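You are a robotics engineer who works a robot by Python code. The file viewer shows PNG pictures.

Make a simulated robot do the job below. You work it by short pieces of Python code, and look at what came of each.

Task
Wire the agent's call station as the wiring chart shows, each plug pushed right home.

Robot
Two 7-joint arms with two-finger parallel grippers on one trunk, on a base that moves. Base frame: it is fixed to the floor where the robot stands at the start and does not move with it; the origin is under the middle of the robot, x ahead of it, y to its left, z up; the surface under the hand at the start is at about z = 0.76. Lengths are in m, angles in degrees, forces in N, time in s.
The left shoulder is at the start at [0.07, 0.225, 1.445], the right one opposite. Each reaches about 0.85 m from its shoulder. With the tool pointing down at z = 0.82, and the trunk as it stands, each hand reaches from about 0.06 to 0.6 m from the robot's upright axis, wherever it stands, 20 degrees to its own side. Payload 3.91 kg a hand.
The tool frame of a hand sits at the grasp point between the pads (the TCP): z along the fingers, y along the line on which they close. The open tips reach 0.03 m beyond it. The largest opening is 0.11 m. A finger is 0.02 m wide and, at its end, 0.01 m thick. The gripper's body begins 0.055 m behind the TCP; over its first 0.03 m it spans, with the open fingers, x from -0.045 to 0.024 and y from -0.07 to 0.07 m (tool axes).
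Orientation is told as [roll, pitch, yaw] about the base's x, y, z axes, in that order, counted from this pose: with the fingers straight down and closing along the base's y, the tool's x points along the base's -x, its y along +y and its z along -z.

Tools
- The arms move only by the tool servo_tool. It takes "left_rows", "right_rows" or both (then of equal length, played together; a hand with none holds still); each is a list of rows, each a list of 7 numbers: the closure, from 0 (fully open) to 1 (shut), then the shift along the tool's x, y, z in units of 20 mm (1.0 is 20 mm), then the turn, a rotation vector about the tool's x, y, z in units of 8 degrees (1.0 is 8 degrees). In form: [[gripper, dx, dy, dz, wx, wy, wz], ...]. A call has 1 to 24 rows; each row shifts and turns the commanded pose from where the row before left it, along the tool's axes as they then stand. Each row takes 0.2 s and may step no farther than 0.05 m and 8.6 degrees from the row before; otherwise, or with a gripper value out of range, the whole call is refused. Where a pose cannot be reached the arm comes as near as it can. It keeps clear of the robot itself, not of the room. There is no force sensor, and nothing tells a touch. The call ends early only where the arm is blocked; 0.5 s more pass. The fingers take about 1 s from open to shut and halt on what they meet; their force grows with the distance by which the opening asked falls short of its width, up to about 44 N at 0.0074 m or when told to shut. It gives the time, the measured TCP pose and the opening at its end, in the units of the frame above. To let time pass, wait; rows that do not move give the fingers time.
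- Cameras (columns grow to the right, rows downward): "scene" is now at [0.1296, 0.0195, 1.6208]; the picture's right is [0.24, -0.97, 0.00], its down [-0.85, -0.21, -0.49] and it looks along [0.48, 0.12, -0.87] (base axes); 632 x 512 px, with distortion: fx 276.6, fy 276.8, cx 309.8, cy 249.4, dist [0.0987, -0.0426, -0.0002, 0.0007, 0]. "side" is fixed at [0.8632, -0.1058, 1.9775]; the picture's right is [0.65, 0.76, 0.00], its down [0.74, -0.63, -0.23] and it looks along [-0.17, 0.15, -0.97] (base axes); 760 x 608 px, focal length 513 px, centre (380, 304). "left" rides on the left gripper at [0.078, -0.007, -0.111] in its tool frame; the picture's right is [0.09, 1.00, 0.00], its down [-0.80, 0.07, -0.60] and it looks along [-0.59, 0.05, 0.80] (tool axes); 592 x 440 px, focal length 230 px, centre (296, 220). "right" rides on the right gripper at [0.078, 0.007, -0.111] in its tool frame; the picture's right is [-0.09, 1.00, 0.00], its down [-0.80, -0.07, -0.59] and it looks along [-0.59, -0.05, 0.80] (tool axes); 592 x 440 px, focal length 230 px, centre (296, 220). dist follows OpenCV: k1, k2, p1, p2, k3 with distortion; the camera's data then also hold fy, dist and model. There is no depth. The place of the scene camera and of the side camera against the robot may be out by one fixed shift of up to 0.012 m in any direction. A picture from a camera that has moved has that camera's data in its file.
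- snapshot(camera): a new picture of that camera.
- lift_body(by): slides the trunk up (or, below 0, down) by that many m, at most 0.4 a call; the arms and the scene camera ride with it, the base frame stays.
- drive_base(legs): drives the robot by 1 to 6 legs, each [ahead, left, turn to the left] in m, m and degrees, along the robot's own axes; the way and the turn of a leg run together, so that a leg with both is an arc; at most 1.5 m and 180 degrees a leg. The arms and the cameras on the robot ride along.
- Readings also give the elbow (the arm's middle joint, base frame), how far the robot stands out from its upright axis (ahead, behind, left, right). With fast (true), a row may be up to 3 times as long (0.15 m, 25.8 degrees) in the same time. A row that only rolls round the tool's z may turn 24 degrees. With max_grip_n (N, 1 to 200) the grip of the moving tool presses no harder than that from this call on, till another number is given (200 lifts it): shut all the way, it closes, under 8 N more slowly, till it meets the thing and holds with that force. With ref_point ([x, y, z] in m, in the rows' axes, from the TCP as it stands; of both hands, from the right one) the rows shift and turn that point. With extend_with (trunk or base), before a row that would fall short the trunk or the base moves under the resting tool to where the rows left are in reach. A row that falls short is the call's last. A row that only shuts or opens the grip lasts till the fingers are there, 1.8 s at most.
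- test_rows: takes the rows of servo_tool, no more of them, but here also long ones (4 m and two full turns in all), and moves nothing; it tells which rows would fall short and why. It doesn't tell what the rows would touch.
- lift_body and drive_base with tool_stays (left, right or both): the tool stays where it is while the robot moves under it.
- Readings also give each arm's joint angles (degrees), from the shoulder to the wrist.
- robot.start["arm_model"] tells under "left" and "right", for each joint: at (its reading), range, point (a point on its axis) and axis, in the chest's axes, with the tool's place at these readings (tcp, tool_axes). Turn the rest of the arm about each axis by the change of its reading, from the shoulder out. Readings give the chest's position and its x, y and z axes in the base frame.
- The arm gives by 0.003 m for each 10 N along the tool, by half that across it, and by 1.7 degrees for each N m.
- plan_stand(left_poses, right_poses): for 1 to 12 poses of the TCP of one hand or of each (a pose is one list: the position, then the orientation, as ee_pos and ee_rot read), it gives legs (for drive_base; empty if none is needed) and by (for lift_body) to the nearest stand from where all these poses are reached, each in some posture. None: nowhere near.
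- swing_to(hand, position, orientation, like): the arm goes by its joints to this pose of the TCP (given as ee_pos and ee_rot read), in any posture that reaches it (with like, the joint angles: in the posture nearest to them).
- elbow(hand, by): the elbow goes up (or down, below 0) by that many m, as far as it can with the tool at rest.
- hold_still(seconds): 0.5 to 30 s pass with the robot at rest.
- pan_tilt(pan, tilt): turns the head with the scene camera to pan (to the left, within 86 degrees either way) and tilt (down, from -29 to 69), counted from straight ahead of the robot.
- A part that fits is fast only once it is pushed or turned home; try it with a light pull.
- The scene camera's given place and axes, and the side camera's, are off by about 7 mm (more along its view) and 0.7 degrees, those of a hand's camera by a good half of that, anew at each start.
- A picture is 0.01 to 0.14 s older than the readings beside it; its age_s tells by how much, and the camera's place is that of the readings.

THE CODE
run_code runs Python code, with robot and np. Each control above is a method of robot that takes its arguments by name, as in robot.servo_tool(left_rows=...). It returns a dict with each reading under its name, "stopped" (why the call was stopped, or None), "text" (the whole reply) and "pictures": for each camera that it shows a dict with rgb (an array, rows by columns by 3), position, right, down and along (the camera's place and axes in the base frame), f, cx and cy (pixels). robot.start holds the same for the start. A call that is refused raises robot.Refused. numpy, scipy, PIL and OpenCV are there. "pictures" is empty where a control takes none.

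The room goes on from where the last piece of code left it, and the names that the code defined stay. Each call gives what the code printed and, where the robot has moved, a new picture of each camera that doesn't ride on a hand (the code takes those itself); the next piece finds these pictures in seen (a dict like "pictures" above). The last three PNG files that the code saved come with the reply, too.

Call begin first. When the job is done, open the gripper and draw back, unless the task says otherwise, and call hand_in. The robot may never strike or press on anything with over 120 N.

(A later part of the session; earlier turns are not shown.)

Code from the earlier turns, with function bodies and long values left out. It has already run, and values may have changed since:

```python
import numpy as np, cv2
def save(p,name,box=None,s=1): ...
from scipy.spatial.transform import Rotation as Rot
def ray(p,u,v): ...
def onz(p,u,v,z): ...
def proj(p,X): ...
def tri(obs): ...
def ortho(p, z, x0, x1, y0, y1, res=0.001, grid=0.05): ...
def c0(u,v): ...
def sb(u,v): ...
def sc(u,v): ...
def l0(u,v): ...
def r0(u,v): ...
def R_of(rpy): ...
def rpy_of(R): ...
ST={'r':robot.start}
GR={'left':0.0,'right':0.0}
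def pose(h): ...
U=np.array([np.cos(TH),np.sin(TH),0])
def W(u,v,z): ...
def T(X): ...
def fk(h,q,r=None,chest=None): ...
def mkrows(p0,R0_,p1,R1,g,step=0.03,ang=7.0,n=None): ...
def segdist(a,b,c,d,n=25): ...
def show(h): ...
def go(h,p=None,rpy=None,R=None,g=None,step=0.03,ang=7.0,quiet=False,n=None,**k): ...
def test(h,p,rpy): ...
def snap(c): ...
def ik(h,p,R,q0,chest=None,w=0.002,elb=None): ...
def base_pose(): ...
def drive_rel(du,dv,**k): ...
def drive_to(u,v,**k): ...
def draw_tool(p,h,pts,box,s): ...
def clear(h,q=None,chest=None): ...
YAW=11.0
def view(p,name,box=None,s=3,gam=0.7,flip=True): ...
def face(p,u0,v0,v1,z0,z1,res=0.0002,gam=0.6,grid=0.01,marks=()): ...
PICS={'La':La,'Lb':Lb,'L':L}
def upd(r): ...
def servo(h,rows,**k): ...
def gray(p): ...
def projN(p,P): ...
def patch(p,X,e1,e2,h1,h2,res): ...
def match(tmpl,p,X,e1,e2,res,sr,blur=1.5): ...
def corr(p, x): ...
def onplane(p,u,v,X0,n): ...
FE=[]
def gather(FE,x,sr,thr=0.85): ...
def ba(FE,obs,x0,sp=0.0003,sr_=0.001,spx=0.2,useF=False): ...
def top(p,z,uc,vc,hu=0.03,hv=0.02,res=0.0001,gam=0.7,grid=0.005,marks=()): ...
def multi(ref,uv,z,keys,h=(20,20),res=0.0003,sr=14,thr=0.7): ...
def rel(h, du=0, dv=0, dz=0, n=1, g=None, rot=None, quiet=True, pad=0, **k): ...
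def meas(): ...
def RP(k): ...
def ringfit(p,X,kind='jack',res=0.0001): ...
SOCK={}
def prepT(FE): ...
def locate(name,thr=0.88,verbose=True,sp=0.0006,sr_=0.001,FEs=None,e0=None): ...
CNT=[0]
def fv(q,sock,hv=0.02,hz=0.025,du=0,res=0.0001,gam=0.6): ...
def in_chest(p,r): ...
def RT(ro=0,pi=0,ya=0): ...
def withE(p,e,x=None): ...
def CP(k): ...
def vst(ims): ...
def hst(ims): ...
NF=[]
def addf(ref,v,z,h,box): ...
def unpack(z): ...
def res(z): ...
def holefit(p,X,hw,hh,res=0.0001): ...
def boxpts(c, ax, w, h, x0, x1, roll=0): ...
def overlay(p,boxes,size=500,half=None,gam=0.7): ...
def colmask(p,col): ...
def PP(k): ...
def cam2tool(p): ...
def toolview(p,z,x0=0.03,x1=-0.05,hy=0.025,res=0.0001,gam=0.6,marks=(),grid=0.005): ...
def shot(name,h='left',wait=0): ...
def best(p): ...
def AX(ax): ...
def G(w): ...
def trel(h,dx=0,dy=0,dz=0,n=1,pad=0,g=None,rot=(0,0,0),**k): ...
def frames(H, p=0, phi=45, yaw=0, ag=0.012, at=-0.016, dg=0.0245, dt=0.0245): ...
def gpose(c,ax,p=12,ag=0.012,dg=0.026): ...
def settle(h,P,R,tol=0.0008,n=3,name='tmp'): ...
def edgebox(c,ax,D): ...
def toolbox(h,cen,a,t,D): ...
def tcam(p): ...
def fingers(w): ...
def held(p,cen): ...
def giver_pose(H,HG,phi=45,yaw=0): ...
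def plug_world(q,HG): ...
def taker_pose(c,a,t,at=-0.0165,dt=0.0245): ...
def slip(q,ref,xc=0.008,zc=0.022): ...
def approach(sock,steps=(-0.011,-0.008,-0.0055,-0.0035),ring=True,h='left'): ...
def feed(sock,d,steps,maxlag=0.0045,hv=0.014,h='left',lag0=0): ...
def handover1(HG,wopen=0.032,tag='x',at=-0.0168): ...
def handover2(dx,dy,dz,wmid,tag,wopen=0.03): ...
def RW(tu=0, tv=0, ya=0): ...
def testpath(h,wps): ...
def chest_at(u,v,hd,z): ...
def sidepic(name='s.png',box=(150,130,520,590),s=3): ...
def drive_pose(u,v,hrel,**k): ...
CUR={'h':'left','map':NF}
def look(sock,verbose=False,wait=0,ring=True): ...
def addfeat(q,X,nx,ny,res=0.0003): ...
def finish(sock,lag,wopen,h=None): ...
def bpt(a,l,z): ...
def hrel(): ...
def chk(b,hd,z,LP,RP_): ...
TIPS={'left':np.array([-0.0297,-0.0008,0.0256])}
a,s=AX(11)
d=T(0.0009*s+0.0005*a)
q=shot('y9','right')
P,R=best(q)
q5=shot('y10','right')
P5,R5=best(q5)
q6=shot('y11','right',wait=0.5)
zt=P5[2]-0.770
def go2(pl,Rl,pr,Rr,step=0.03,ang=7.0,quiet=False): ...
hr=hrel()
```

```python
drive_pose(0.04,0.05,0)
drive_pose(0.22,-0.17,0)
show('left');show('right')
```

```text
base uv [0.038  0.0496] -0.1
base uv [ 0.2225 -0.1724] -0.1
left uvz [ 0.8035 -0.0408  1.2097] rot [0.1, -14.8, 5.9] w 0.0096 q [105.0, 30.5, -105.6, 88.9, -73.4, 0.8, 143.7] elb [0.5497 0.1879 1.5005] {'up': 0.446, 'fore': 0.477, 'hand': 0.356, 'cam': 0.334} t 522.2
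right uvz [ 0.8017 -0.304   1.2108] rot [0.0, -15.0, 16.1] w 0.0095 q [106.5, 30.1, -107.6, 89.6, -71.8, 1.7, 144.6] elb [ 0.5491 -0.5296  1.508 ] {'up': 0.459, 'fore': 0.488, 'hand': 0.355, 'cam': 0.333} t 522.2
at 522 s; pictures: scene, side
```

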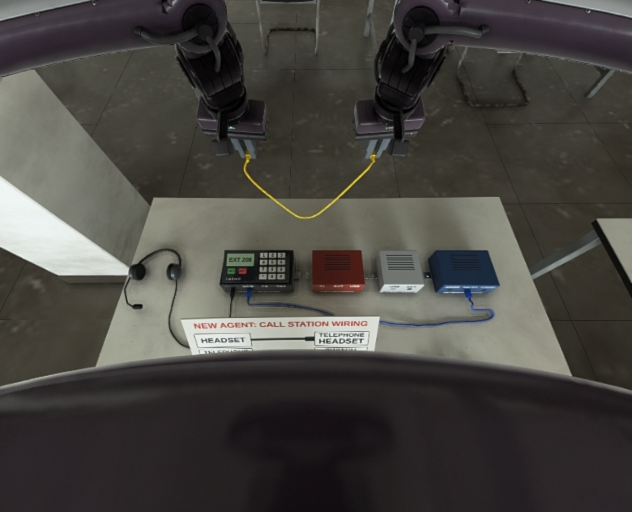

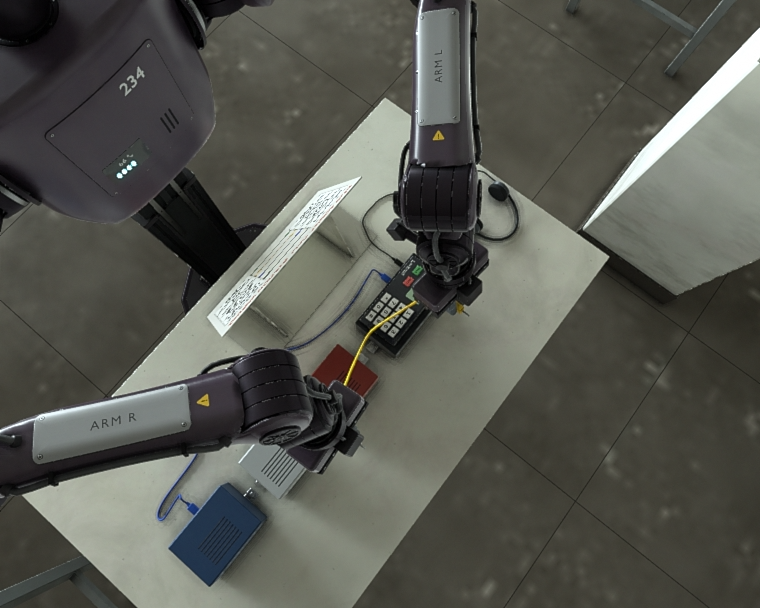

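```python
go2(W(0.68,-0.075,1.03),RT(),W(0.68,-0.32,1.03),RT(),step=0.025)
go2(W(0.64,-0.08,0.92),RT(),W(0.645,-0.315,0.92),RT(),step=0.02)
TIP=TIPS['left']; CUR.update(h='left',map=FE,sp=0.002)
tgt=SOCK['REC']-RT()@TIP; print(T(tgt))
go2(W(0.608,T(tgt)[1],0.872),RT(),W(0.632,-0.31,0.885),RT(),step=0.012)
go('left',tgt-0.016*U,R=RT(),step=0.01)
d,q=look('REC',verbose=True,wait=0.5)
view(q,'a.png',s=2.2)
save(fv(q,'REC',hv=0.03,hz=0.025),'b.png',s=1.5)
```

```text
left uvz [ 0.6787 -0.0721  1.0295] rot [-0.3, -0.2, 10.8] w 0.0096 q [83.8, 26.1, -110.3, 92.2, -66.7, -6.8, 155.7] elb [0.5676 0.1705 1.4098] {'up': 0.393, 'fore': 0.329, 'hand': 0.183, 'cam': 0.155} t 525.3
right uvz [ 0.6792 -0.3177  1.0295] rot [0.1, -0.1, 11.0] w 0.0095 q [86.1, 33.2, -113.6, 95.3, -64.3, -5.7, 151.4] elb [ 0.5477 -0.5471  1.4194] {'up': 0.436, 'fore': 0.328, 'hand': 0.183, 'cam': 0.155} t 525.3
left uvz [ 0.6406 -0.0805  0.9211] rot [0.2, 0.0, 11.3] w 0.0096 q [70.5, 21.4, -114.5, 83.2, -56.6, -14.8, 151.9] elb [0.5592 0.1471 1.3404] {'up': 0.326, 'fore': 0.226, 'hand': 0.151, 'cam': 0.057} t 527.0
right uvz [ 0.6451 -0.315   0.9197] rot [-0.1, 0.0, 11.0] w 0.0095 q [72.3, 28.8, -117.1, 86.1, -53.5, -13.5, 146.7] elb [ 0.5436 -0.5231  1.3548] {'up': 0.385, 'fore': 0.226, 'hand': 0.154, 'cam': 0.06} t 527.0
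[ 0.615  -0.0799  0.8204]
left uvz [ 0.6067 -0.0816  0.8732] rot [0.3, 0.1, 11.2] w 0.0096 q [64.7, 20.8, -116.0, 81.9, -52.2, -19.0, 150.6] elb [0.5459 0.1442 1.3113] {'up': 0.289, 'fore': 0.17, 'hand': 0.121, 'cam': 0.038} t 528.5
right uvz [ 0.633  -0.3106  0.8848] rot [-0.1, 0.1, 11.0] w 0.0095 q [68.3, 27.2, -117.2, 83.2, -51.0, -15.3, 145.4] elb [ 0.5389 -0.5178  1.3284] {'up': 0.36, 'fore': 0.194, 'hand': 0.143, 'cam': 0.049} t 528.5
left uvz [ 0.5996 -0.0805  0.8207] rot [-0.2, 0.1, 10.7] w 0.0096 q [59.5, 17.2, -119.0, 72.7, -45.2, -17.4, 145.9] elb [0.5361 0.1258 1.2826] {'up': 0.257, 'fore': 0.134, 'hand': 0.118, 'cam': 0.088} t 530.2
  feats [17, 20, 25, 29, 31, 38, 39, 40, 41, 44] rms 0.10 e mm [ 0.36  0.87 -0.25  0.54  1.26  0.74] sd [0.09 0.06 0.07]
k68 tip-socket mm [-14.01  -0.01   0.17] bias [ 0.09 -0.01] s 0.92 rpy [-0.17  0.12 -0.22] w 0.0096 ee [599.7 -80.2 820.8]
at 531 s; pictures: scene, side, a.png, b.png
```

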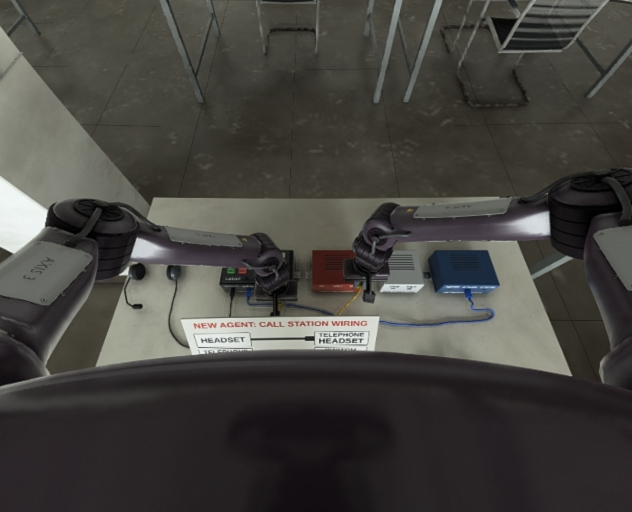

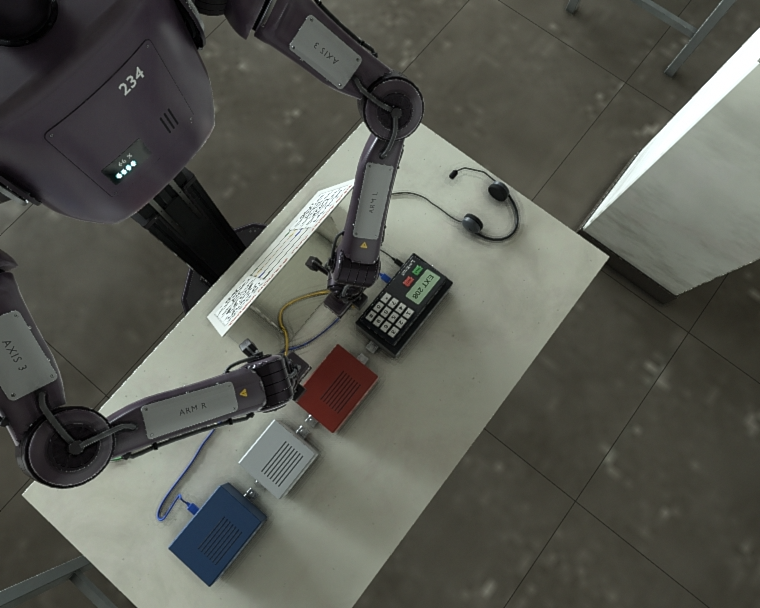

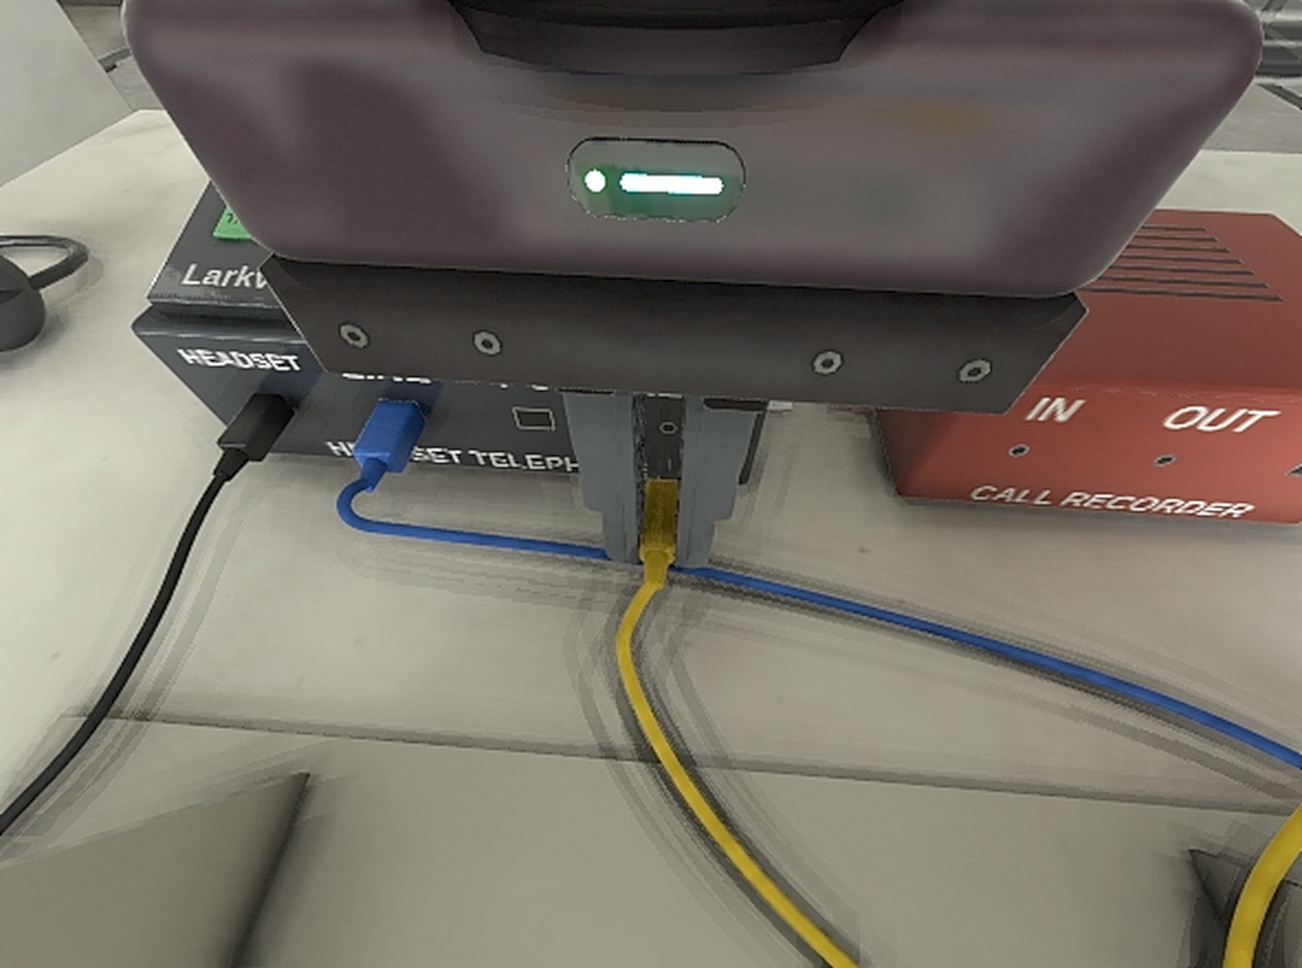

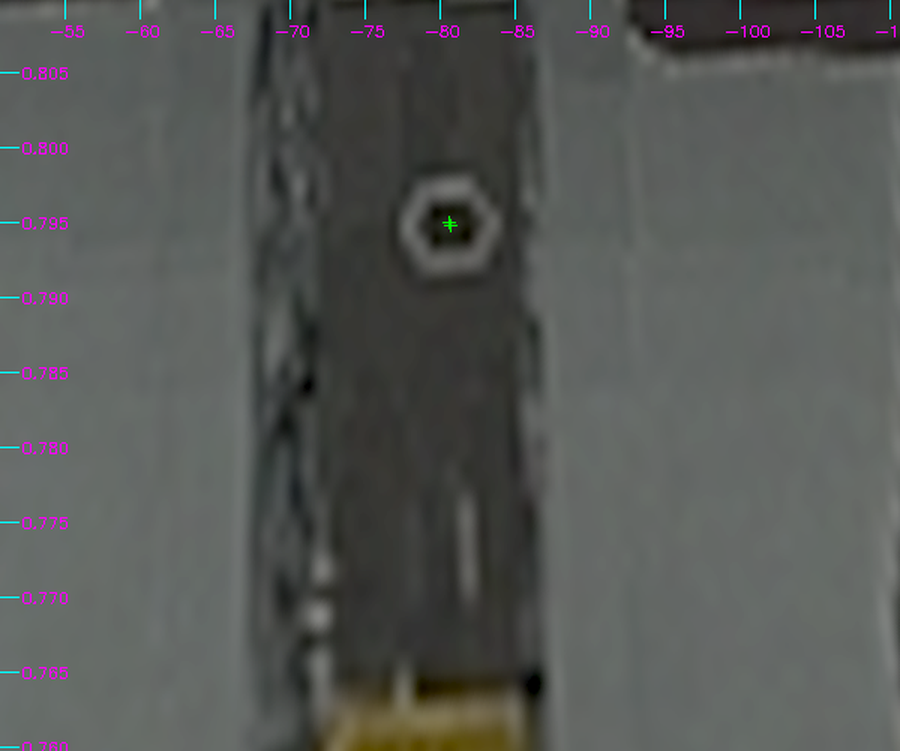

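```python
def approach(sock,steps=(-0.011,-0.008,-0.0055,-0.0035),ring=True,gain=0.7):
    h=CUR['h']; d,q=look(sock,ring=ring)
    for tu in steps:
        rel(h,tu-d[0],-d[1]*gain,-d[2]*gain,n=2,pad=1); d,q=look(sock,ring=ring)
    return d,q
_feed=feed
def feed(sock,d,steps,maxlag=0.0045,hv=0.014,lag0=0): return _feed(sock,d,steps,maxlag=maxlag,hv=hv,h=CUR['h'],lag0=lag0)
d,q=approach('REC',steps=(-0.010,-0.007,-0.0045,-0.0025))
GREF=PICS['k%d'%CNT[0]]
print(slip(q,PICS['y6']))
save(hst([fv(q,'REC',hv=0.018,hz=0.025),toolview(q,0.0256,hy=0.018)[100:]]),'b.png',s=2)
```

```text
k69 tip-socket mm [-14.01  -0.01   0.17] bias [ 0.09 -0.02] s 0.91 rpy [-0.18  0.12 -0.22] w 0.0096 ee [599.7 -80.2 820.8]
k70 tip-socket mm [-10.6   -0.1    0.24] bias [0.11 0.12] s 0.87 rpy [-0.2   0.03 -0.22] w 0.0096 ee [603.9 -80.2 820.6]
k71 tip-socket mm [-6.79  0.34  0.05] bias [ 0.24 -0.15] s 0.76 rpy [-0.19  0.12 -0.21] w 0.0096 ee [607.5 -78.2 821. ]
k72 tip-socket mm [-4.54  0.72 -0.39] bias [ 0.24 -0.15] s 0.46 rpy [-0.17  0.09 -0.2 ] w 0.0096 ee [610.6 -77.3 820.4]
k73 tip-socket mm [-2.94 -0.11 -1.06] bias [0.21 0.02] s 0.81 rpy [-0.2   0.22 -0.22] w 0.0096 ee [612.1 -80.6 819.6]
(array([0.3, 0. ]), 0.81)
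at 534 s; pictures: scene, side, b.png
```

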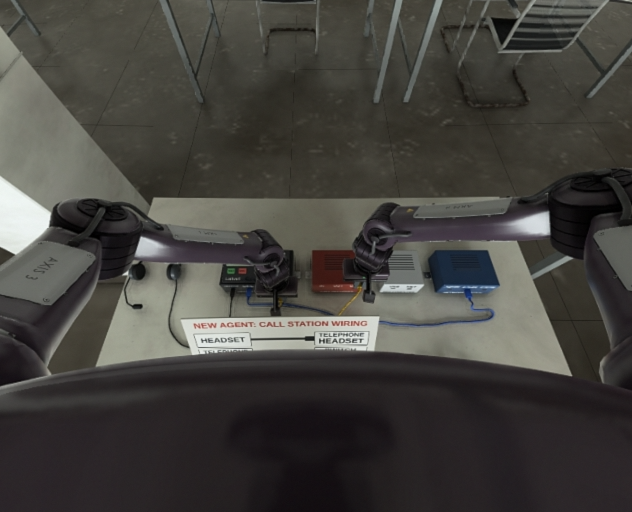

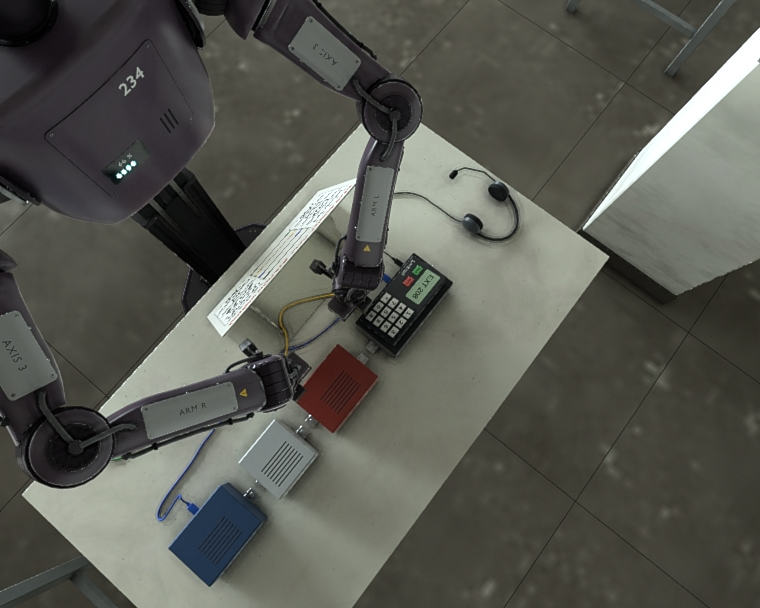

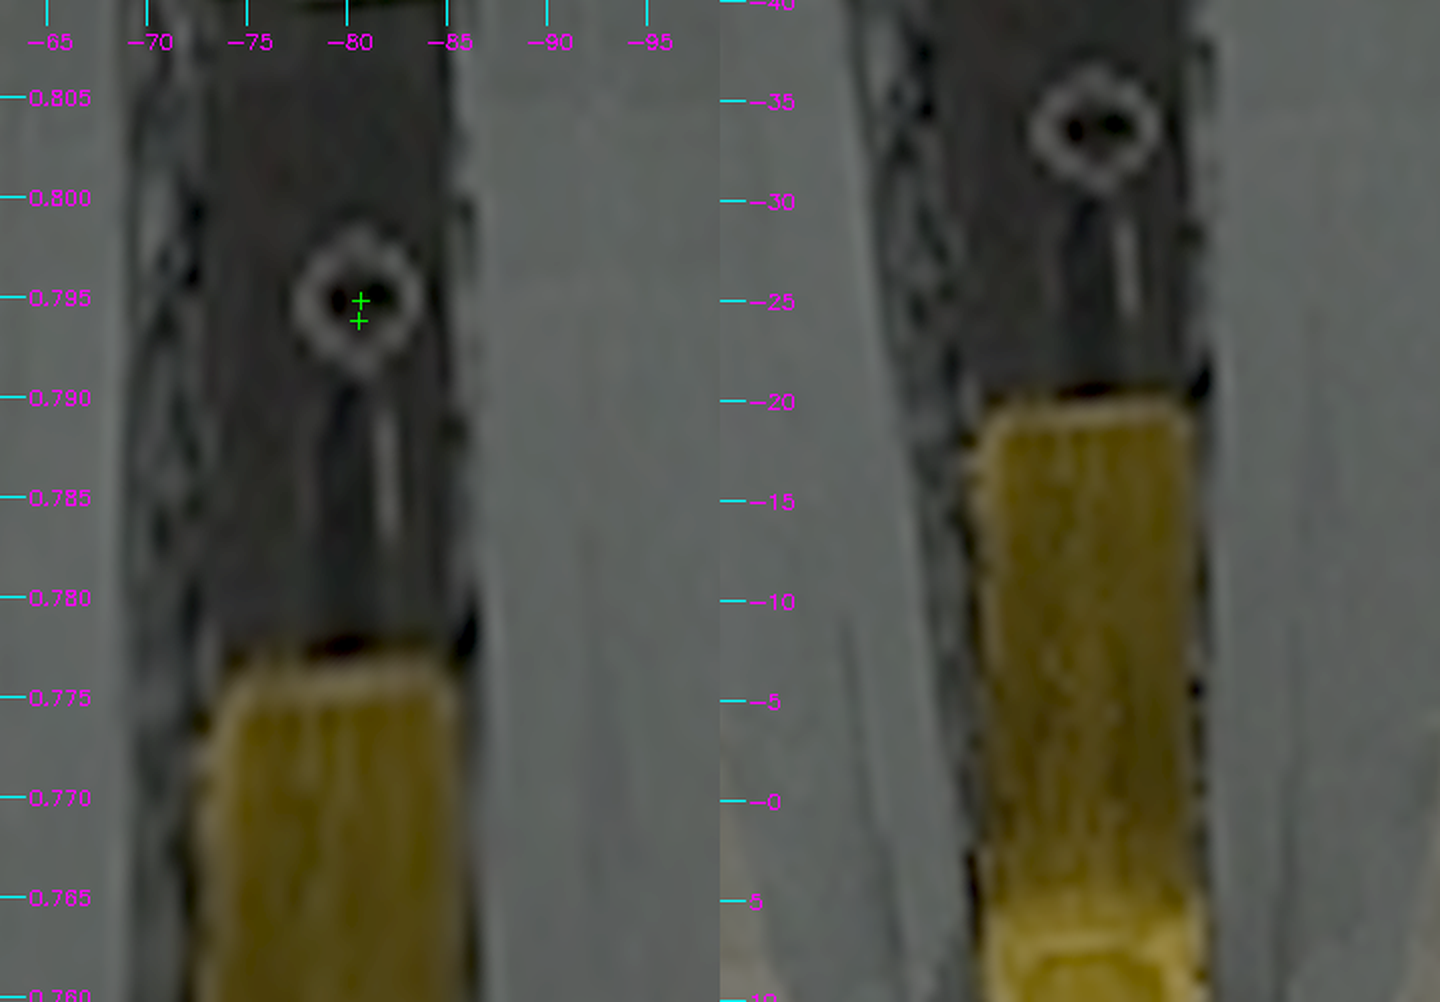

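```python
def trim(sock,d,tol=0.0005,n=3,adv=0.0005):
    h=CUR['h']; q=None
    for i in range(n):
        if max(abs(d[1]),abs(d[2]))<tol or d[0]>-0.0008: break
        rel(h,adv,-d[1]*0.6,-d[2]*0.6,n=2,pad=1); d,q=look(sock,ring=False)
    return d
d=trim('REC',d)
d,q,lag=feed('REC',d,[.0015,.002,.0025,.0025,.003],maxlag=.003)
```

```text
k74 tip-socket mm [-2.94 -0.46  0.26] bias [0.21 0.02] s 0.00 rpy [-0.16  0.13 -0.2 ] w 0.0096 ee [612.  -80.1 821.8]
k75 tip-socket mm [-1.32 -0.9  -0.05] bias [0.21 0.02] s 0.00 rpy [-0.21  0.18 -0.21] w 0.0096 ee [613.7 -81.  820.7]
      lag -0.1 slip (array([ 0.03, -0.06]), 0.99)
k76 tip-socket mm [ 0.57  0.32 -0.23] bias [0.21 0.02] s 0.00 rpy [-0.23  0.08 -0.25] w 0.0096 ee [616.  -79.6 818.5]
      lag -0.0 slip (array([ 0.01, -0.05]), 0.99)
k77 tip-socket mm [ 0.62  0.59 -0.28] bias [0.21 0.02] s 0.00 rpy [-0.27  0.4  -0.4 ] w 0.0096 ee [616.2 -79.2 818.7]
      lag 2.4 slip (array([-0.04, -0.06]), 0.99)
k78 tip-socket mm [ 0.83  0.51 -0.28] bias [0.21 0.02] s 0.00 rpy [-0.21  0.56 -0.46] w 0.0096 ee [616.4 -79.2 818.7]
      lag 4.7 slip (array([-0.04, -0.04]), 0.98)
at 538 s; pictures: scene, side, a.png
```

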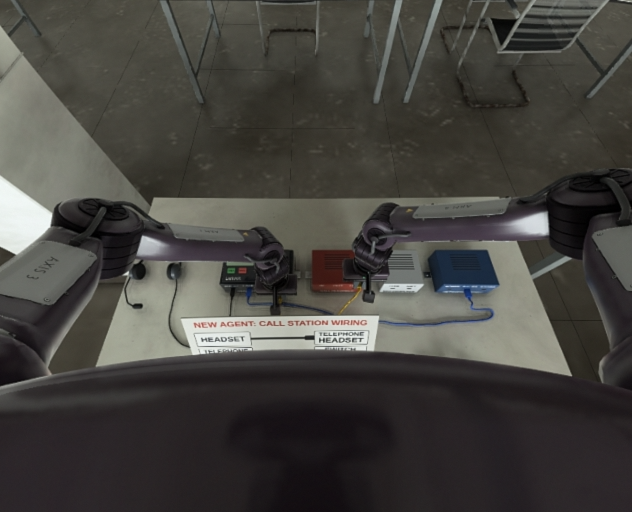

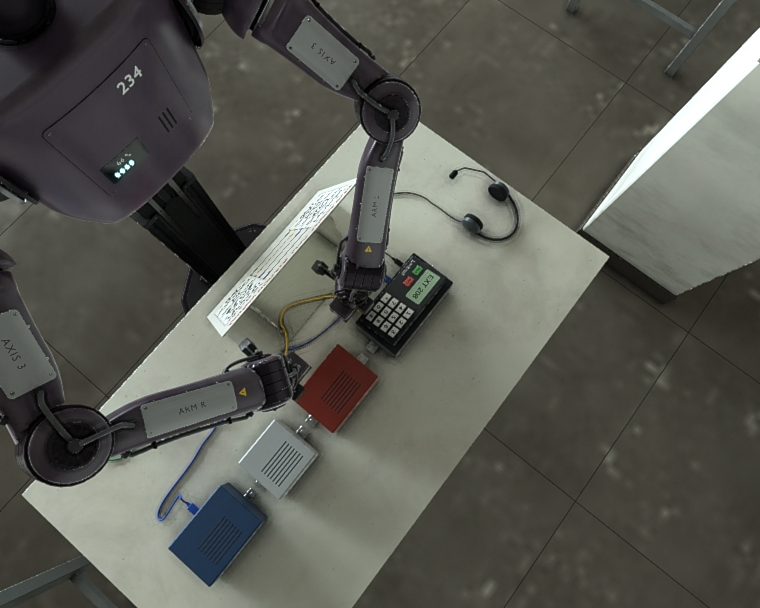

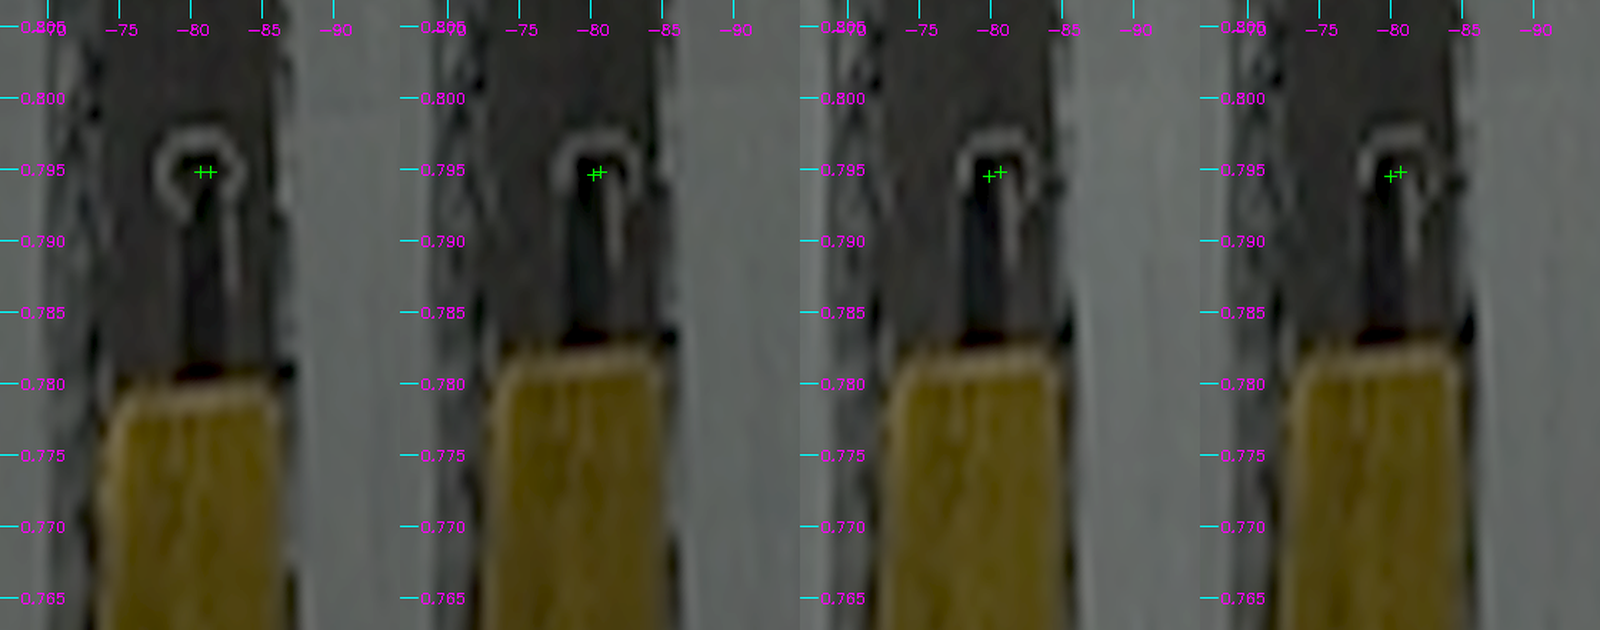

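```python
rel('left',-0.0042,0,0,n=2,pad=1); d,q=look('REC',ring=False)
rel('left',0,-0.0007,0,n=1,pad=1); d,q=look('REC',ring=False)
d,q,lag=feed('REC',d,[.001,.0015],maxlag=.002,lag0=0.0005)
```

```text
k79 tip-socket mm [ 0.71  0.48 -0.23] bias [0.21 0.02] s 0.00 rpy [-0.24  0.28 -0.38] w 0.0096 ee [616.2 -79.3 818.6]
k80 tip-socket mm [0.99 0.17 0.1 ] bias [0.21 0.02] s 0.00 rpy [-0.18  0.29 -0.27] w 0.0096 ee [616.4 -79.7 819. ]
k81 tip-socket mm [ 2.17 -0.17  0.68] bias [0.21 0.02] s 0.00 rpy [-0.27  0.12 -0.3 ] w 0.0096 ee [618.4 -79.4 821.8]
      lag 0.3 slip (array([-0.11, -0.05]), 0.99)
k82 tip-socket mm [ 2.75 -0.19  0.67] bias [0.21 0.02] s 0.00 rpy [-0.26  0.12 -0.31] w 0.0096 ee [617.9 -79.4 821.1]
      lag 1.2 slip (array([-0.03, -0.08]), 0.98)
at 541 s; pictures: scene, side, a.png
```

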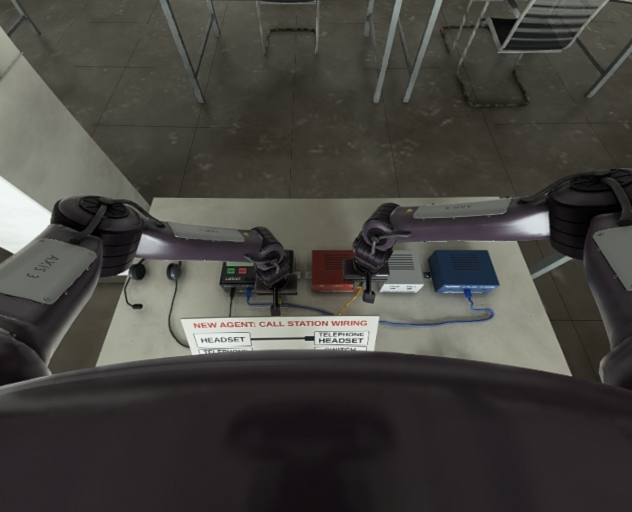

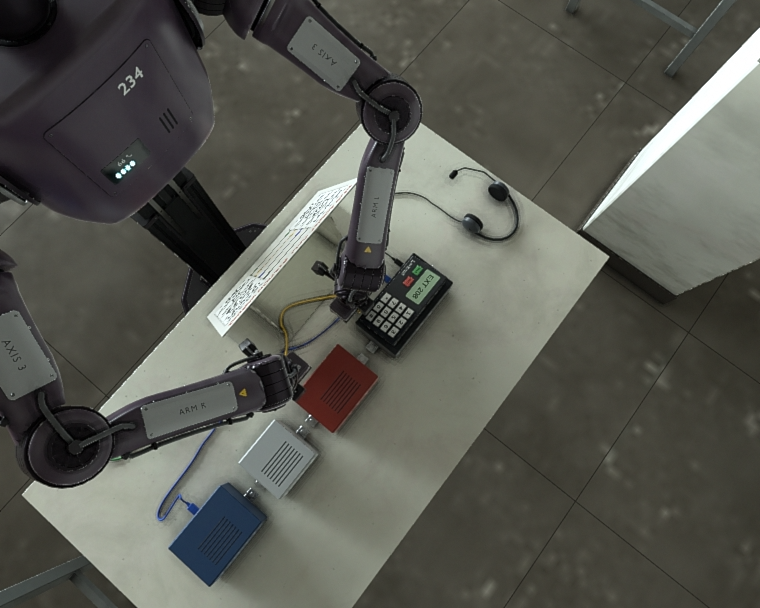

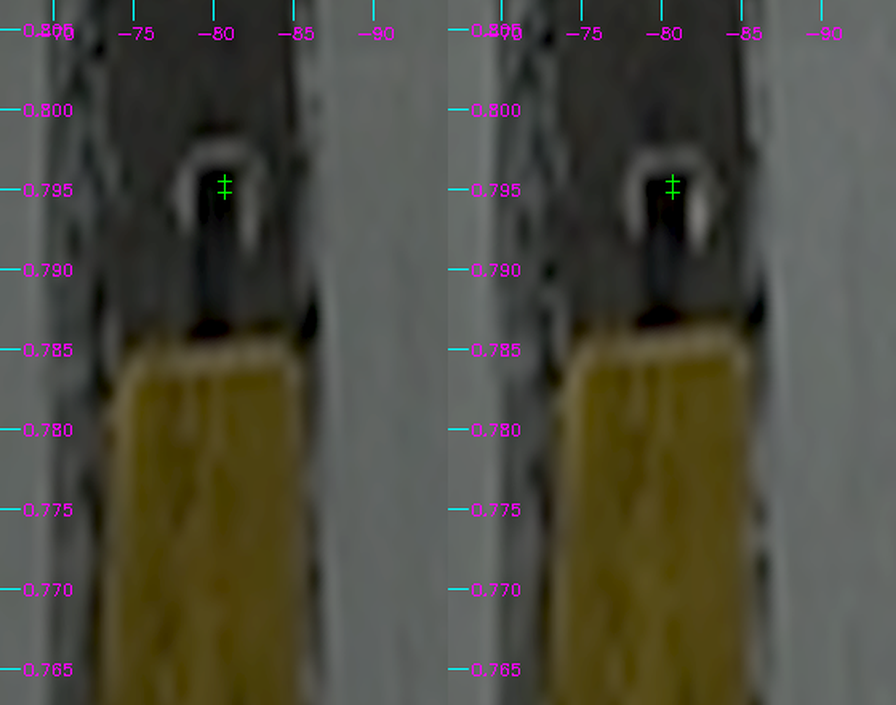

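```python
TIP=np.array([-0.0302,-0.0006,0.0263])
rel('left',0.001,0,0.0004,n=1,pad=1); d,q=look('REC',ring=False)
d,q,lag=feed('REC',d,[.0025]*8,maxlag=.008,lag0=0.0012)
```

```text
k83 tip-socket mm [ 4.18 -0.03 -0.01] bias [0.21 0.02] s 0.00 rpy [-0.16  0.24 -0.23] w 0.0096 ee [618.8 -79.5 820.5]
k84 tip-socket mm [ 7.07 -0.07 -0.03] bias [0.21 0.02] s 0.00 rpy [-0.13  0.14 -0.22] w 0.0096 ee [622.4 -80.  821.3]
      lag 0.8 slip (array([ 0.03, -0.05]), 0.99)
k85 tip-socket mm [ 7.45 -0.09 -0.01] bias [0.21 0.02] s 0.00 rpy [-0.13  0.33 -0.21] w 0.0096 ee [622.9 -80.  821.4]
      lag 2.9 slip (array([-0.04, -0.05]), 0.99)
k86 tip-socket mm [ 8.75 -0.06 -0.03] bias [0.21 0.02] s 0.00 rpy [-0.12  0.57 -0.3 ] w 0.0096 ee [623.8 -80.5 821.9]
      lag 4.1 slip (array([ 0.07, -0.03]), 0.99)
k87 tip-socket mm [ 9.34 -0.07 -0.03] bias [0.21 0.02] s 0.00 rpy [-0.12  0.64 -0.38] w 0.0096 ee [623.4 -80.  821.6]
      lag 6.0 slip (array([ 0.07, -0.06]), 0.98)
k88 tip-socket mm [12.95 -0.1  -0.09] bias [0.21 0.02] s 0.00 rpy [-0.1   0.68 -0.39] w 0.0096 ee [627.9 -80.1 821. ]
      lag 4.9 slip (array([-0.02, -0.02]), 0.99)
k89 tip-socket mm [13.76 -0.1  -0.12] bias [0.21 0.02] s 0.00 rpy [-0.11  0.75 -0.39] w 0.0096 ee [629.  -80.  822.1]
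      lag 6.6 slip (array([ 0.01, -0.04]), 0.98)
k90 tip-socket mm [13.82 -0.08 -0.13] bias [0.21 0.02] s 0.00 rpy [-0.13  0.92 -0.42] w 0.0096 ee [629.1 -79.9 822.2]
      lag 9.1 slip (array([ 0.02, -0.04]), 0.99)
at 547 s; pictures: scene, side, a.png
```

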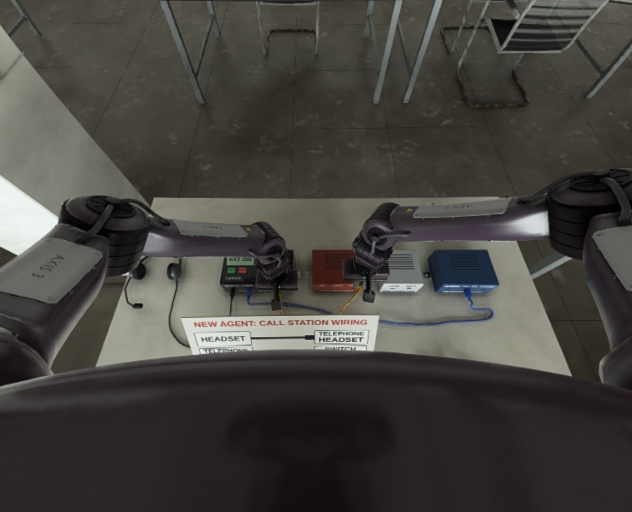

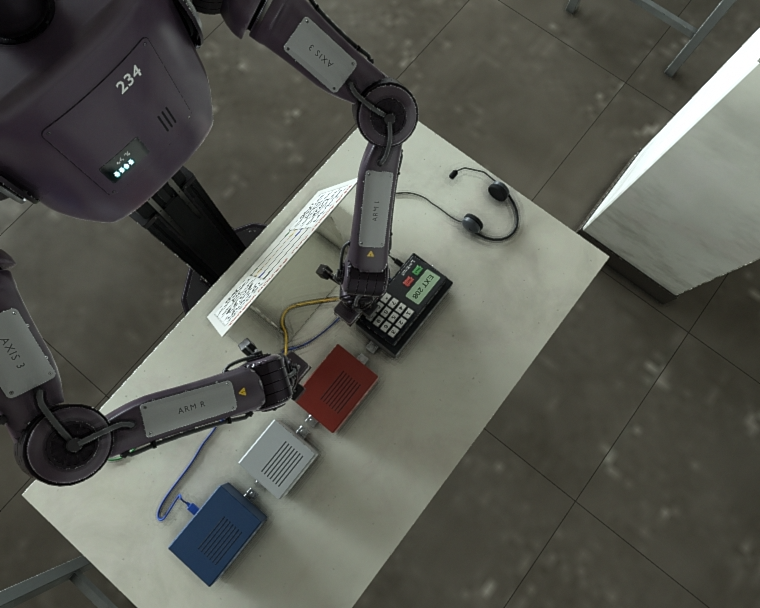

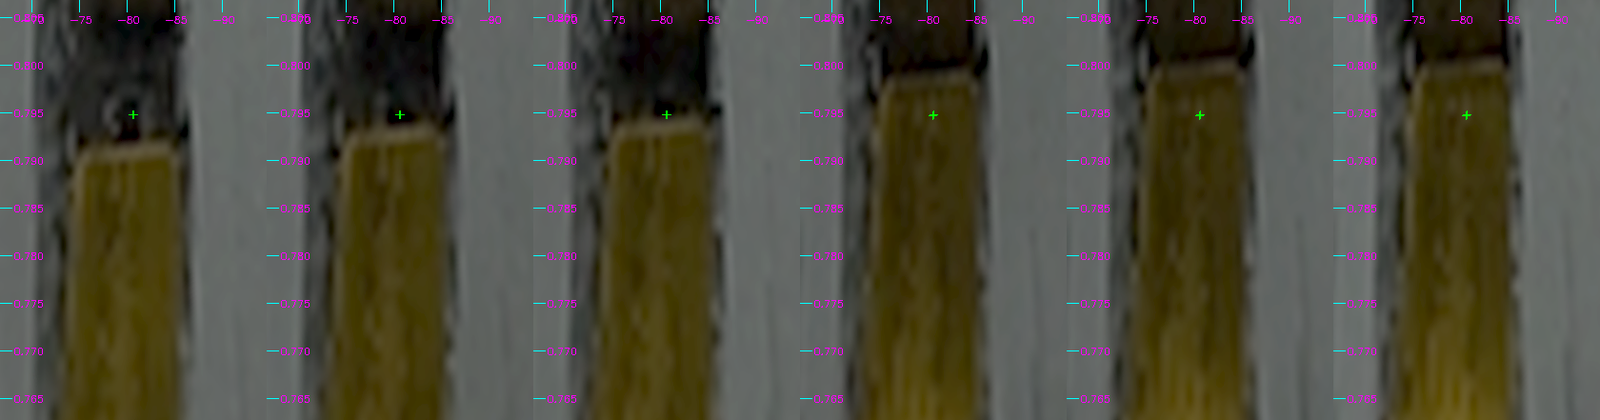

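```python
q=finish('REC',lag-0.0005,0.03)
view(q,'a.png',s=2.2)
save(top(q,0.7948+0.005,0.632,-0.0807,hu=0.03,hv=0.025),'b.png',s=1.5)
```

```text
k91 tip-socket mm [13.87 -0.1  -0.08] bias [0.21 0.02] s 0.00 rpy [-0.25  0.08 -0.33] w 0.0096 ee [628.8 -79.9 821.8]
k92 tip-socket mm [13.8  -0.09 -0.03] bias [0.21 0.02] s 0.00 rpy [-0.26 -0.17 -0.25] w 0.0096 ee [628.6 -79.9 821.7]
   pull: moved -0.07 (array([-0.02, -0.05]), 0.98)
k93 tip-socket mm [13.84 -0.08 -0.07] bias [0.21 0.02] s 0.00 rpy [-0.28  0.04 -0.31] w 0.0096 ee [628.8 -79.9 821.8]
left uvz [ 0.6125 -0.0797  0.8459] rot [-0.3, 0.1, 10.6] w 0.0297 q [62.7, 18.6, -118.1, 76.1, -48.0, -16.8, 147.4] elb [0.5438 0.1294 1.2977] {'up': 0.275, 'fore': 0.156, 'hand': 0.128, 'cam': 0.066} t 552.8
  feats [17, 27, 29, 30, 38, 39, 40, 45] rms 0.18 e mm [ 0.81 -0.07 -0.73  0.64 -0.66  0.75] sd [0.1  0.08 0.08]
at 553 s; pictures: scene, side, a.png, b.png
```

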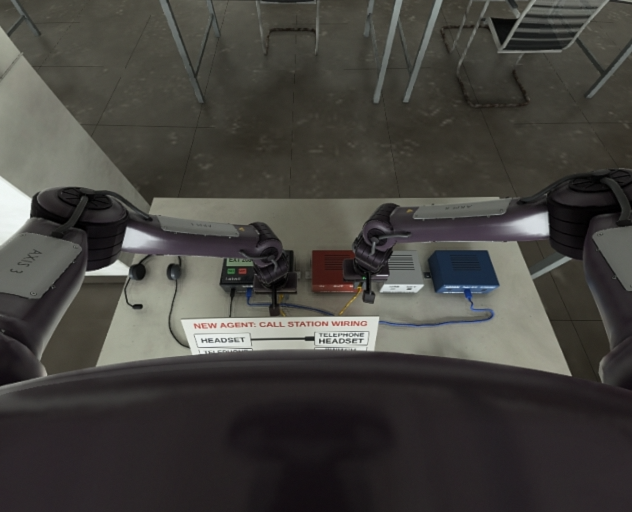

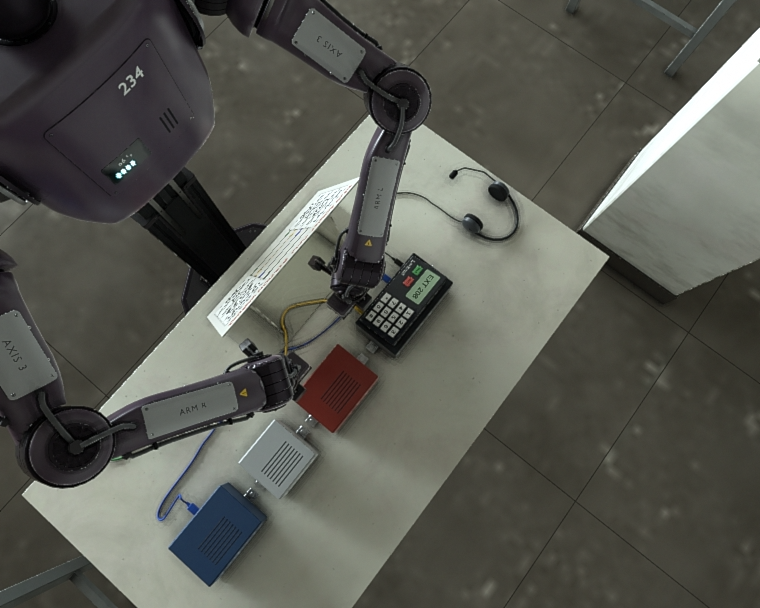

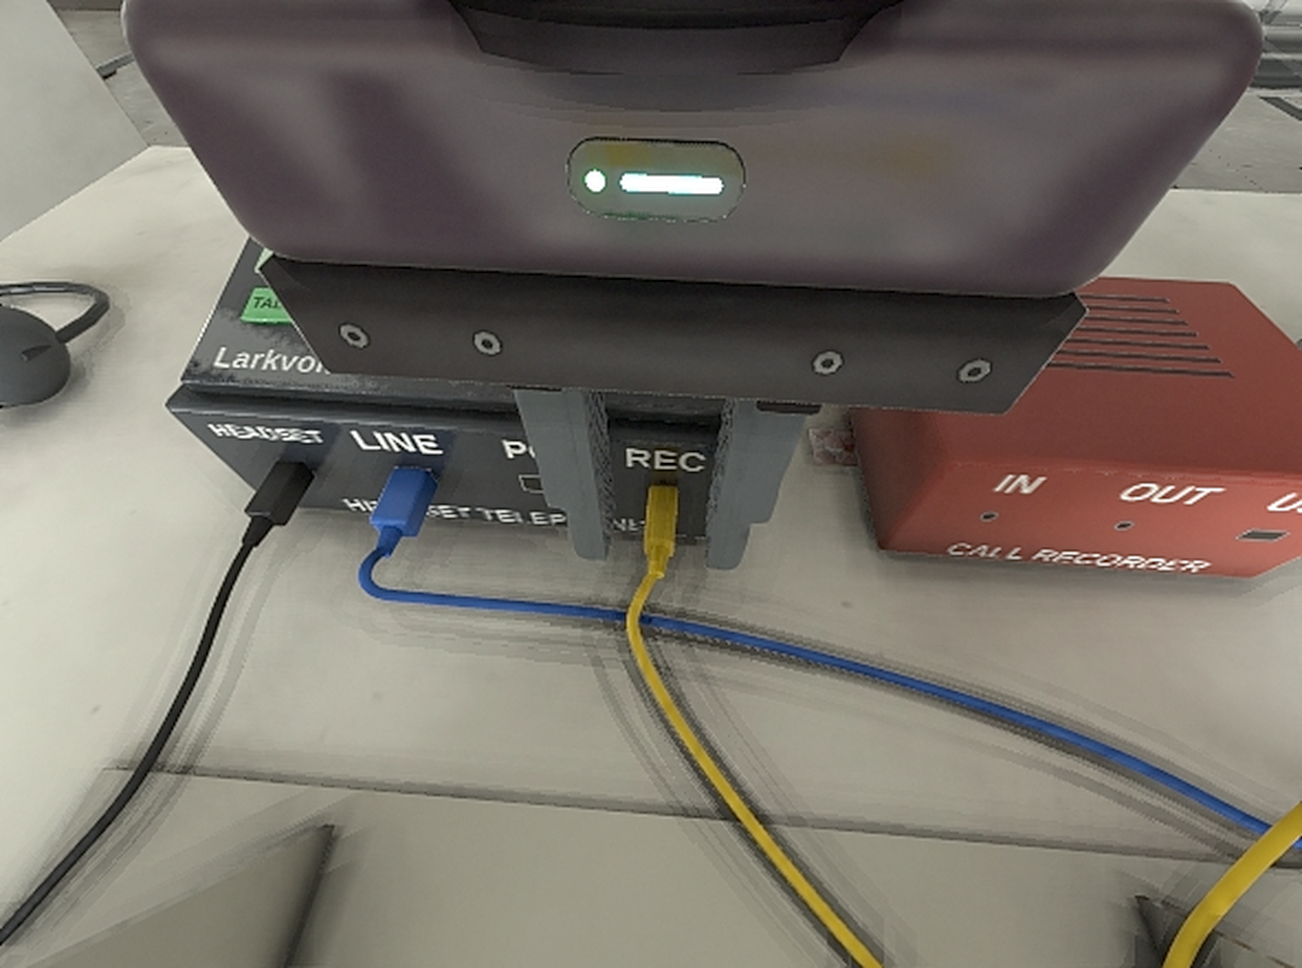

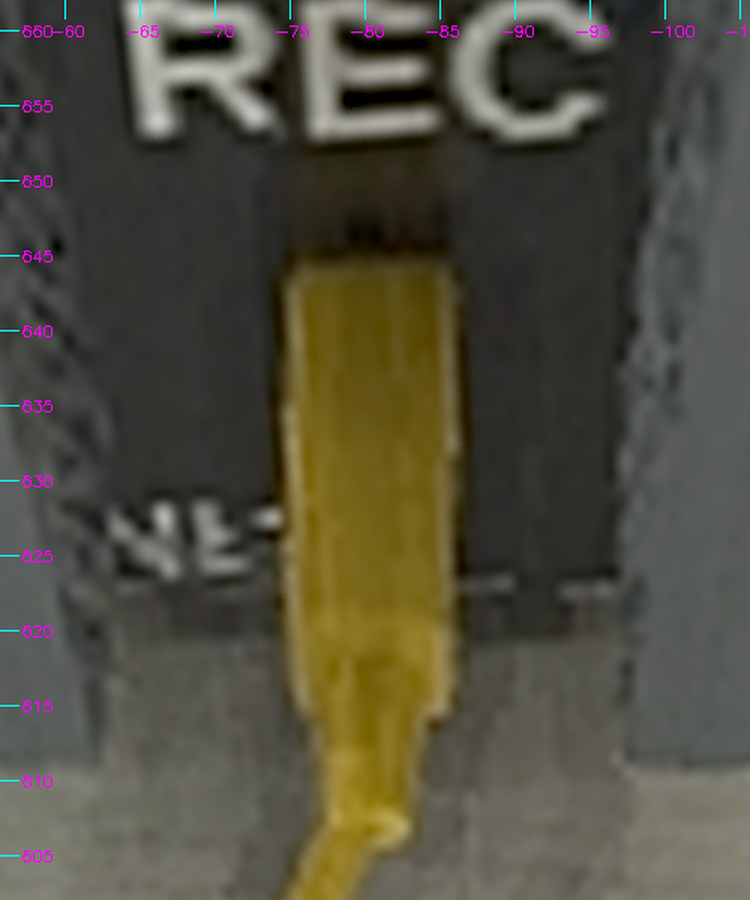

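```python
go('left',W(0.625,-0.08,0.875),R=RT(),step=0.012)
go('left',W(0.66,-0.07,0.93),R=RT(),step=0.02)
go('left',W(0.69,0.08,1.06),R=RT(0,-10,0),step=0.035)
SOCK['IN_FE']=SOCK['IN'].copy(); SOCK['IN']=W(0.6450,-0.2048,0.7948)
TIP=TIPS['right']; CUR.update(h='right',map=NF,sp=0.002)
tgt=SOCK['IN']-RT()@TIP; print(T(tgt))
go('right',W(0.632,-0.22,0.885),R=RT(),step=0.015)
go('right',W(0.608,T(tgt)[1],0.868),R=RT(),step=0.012)
go('right',tgt-0.017*U,R=RT(),step=0.01)
d,q=look('IN',verbose=True,wait=0.5)
view(q,'a.png',s=2.2)
save(fv(q,'IN',hv=0.06,hz=0.03),'b.png',s=1.2)
```

```text
left uvz [ 0.6251 -0.0799  0.8752] rot [0.1, 0.0, 11.1] w 0.0297 q [65.6, 20.0, -115.7, 79.4, -52.4, -16.7, 149.3] elb [0.549  0.1407 1.3121] {'up': 0.291, 'fore': 0.183, 'hand': 0.138, 'cam': 0.049} t 554.4
left uvz [ 0.6585 -0.0708  0.9312] rot [0.1, 0.0, 11.1] w 0.0297 q [72.7, 22.9, -113.0, 83.2, -58.6, -12.7, 150.3] elb [0.559  0.1519 1.3459] {'up': 0.329, 'fore': 0.243, 'hand': 0.167, 'cam': 0.076} t 555.5
left uvz [0.6898 0.082  1.0597] rot [-0.4, -10.2, 11.2] w 0.0297 q [90.3, 56.0, -112.9, 106.9, -61.1, -13.9, 138.7] elb [0.4752 0.2907 1.43  ] {'up': 0.426, 'fore': 0.335, 'hand': 0.196, 'cam': 0.159} t 557.7
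[ 0.6144 -0.2055  0.8214]
right uvz [ 0.6324 -0.2202  0.8864] rot [0.2, 0.1, 11.0] w 0.0095 q [66.5, 13.8, -114.5, 75.9, -55.3, -15.1, 152.3] elb [ 0.5537 -0.4528  1.3123] {'up': 0.316, 'fore': 0.197, 'hand': 0.146, 'cam': 0.051} t 559.9
right uvz [ 0.6075 -0.2042  0.8689] rot [0.1, -0.3, 11.1] w 0.0095 q [63.2, 11.5, -115.0, 75.2, -53.7, -18.4, 153.5] elb [ 0.5466 -0.4398  1.2955] {'up': 0.296, 'fore': 0.166, 'hand': 0.123, 'cam': 0.044} t 561.0
right uvz [ 0.5992 -0.2059  0.8201] rot [0.0, -0.2, 11.1] w 0.0095 q [56.5, 8.8, -115.6, 65.9, -48.8, -18.9, 147.6] elb [ 0.531  -0.4235  1.2671] {'up': 0.259, 'fore': 0.133, 'hand': 0.117, 'cam': 0.089} t 562.3
  feats [0, 1, 5, 6, 10, 14] rms 0.18 e mm [ 0.1   0.32  1.46  0.22 -1.13 -0.26] sd [0.2  0.1  0.48]
k95 tip-socket mm [-15.67  -1.91  -2.4 ] bias [0. 0.] s 0.49 rpy [-0.11 -0.09 -0.01] w 0.0095 ee [ 599.3 -206.1  820.1]
at 563 s; pictures: scene, side, a.png, b.png
```

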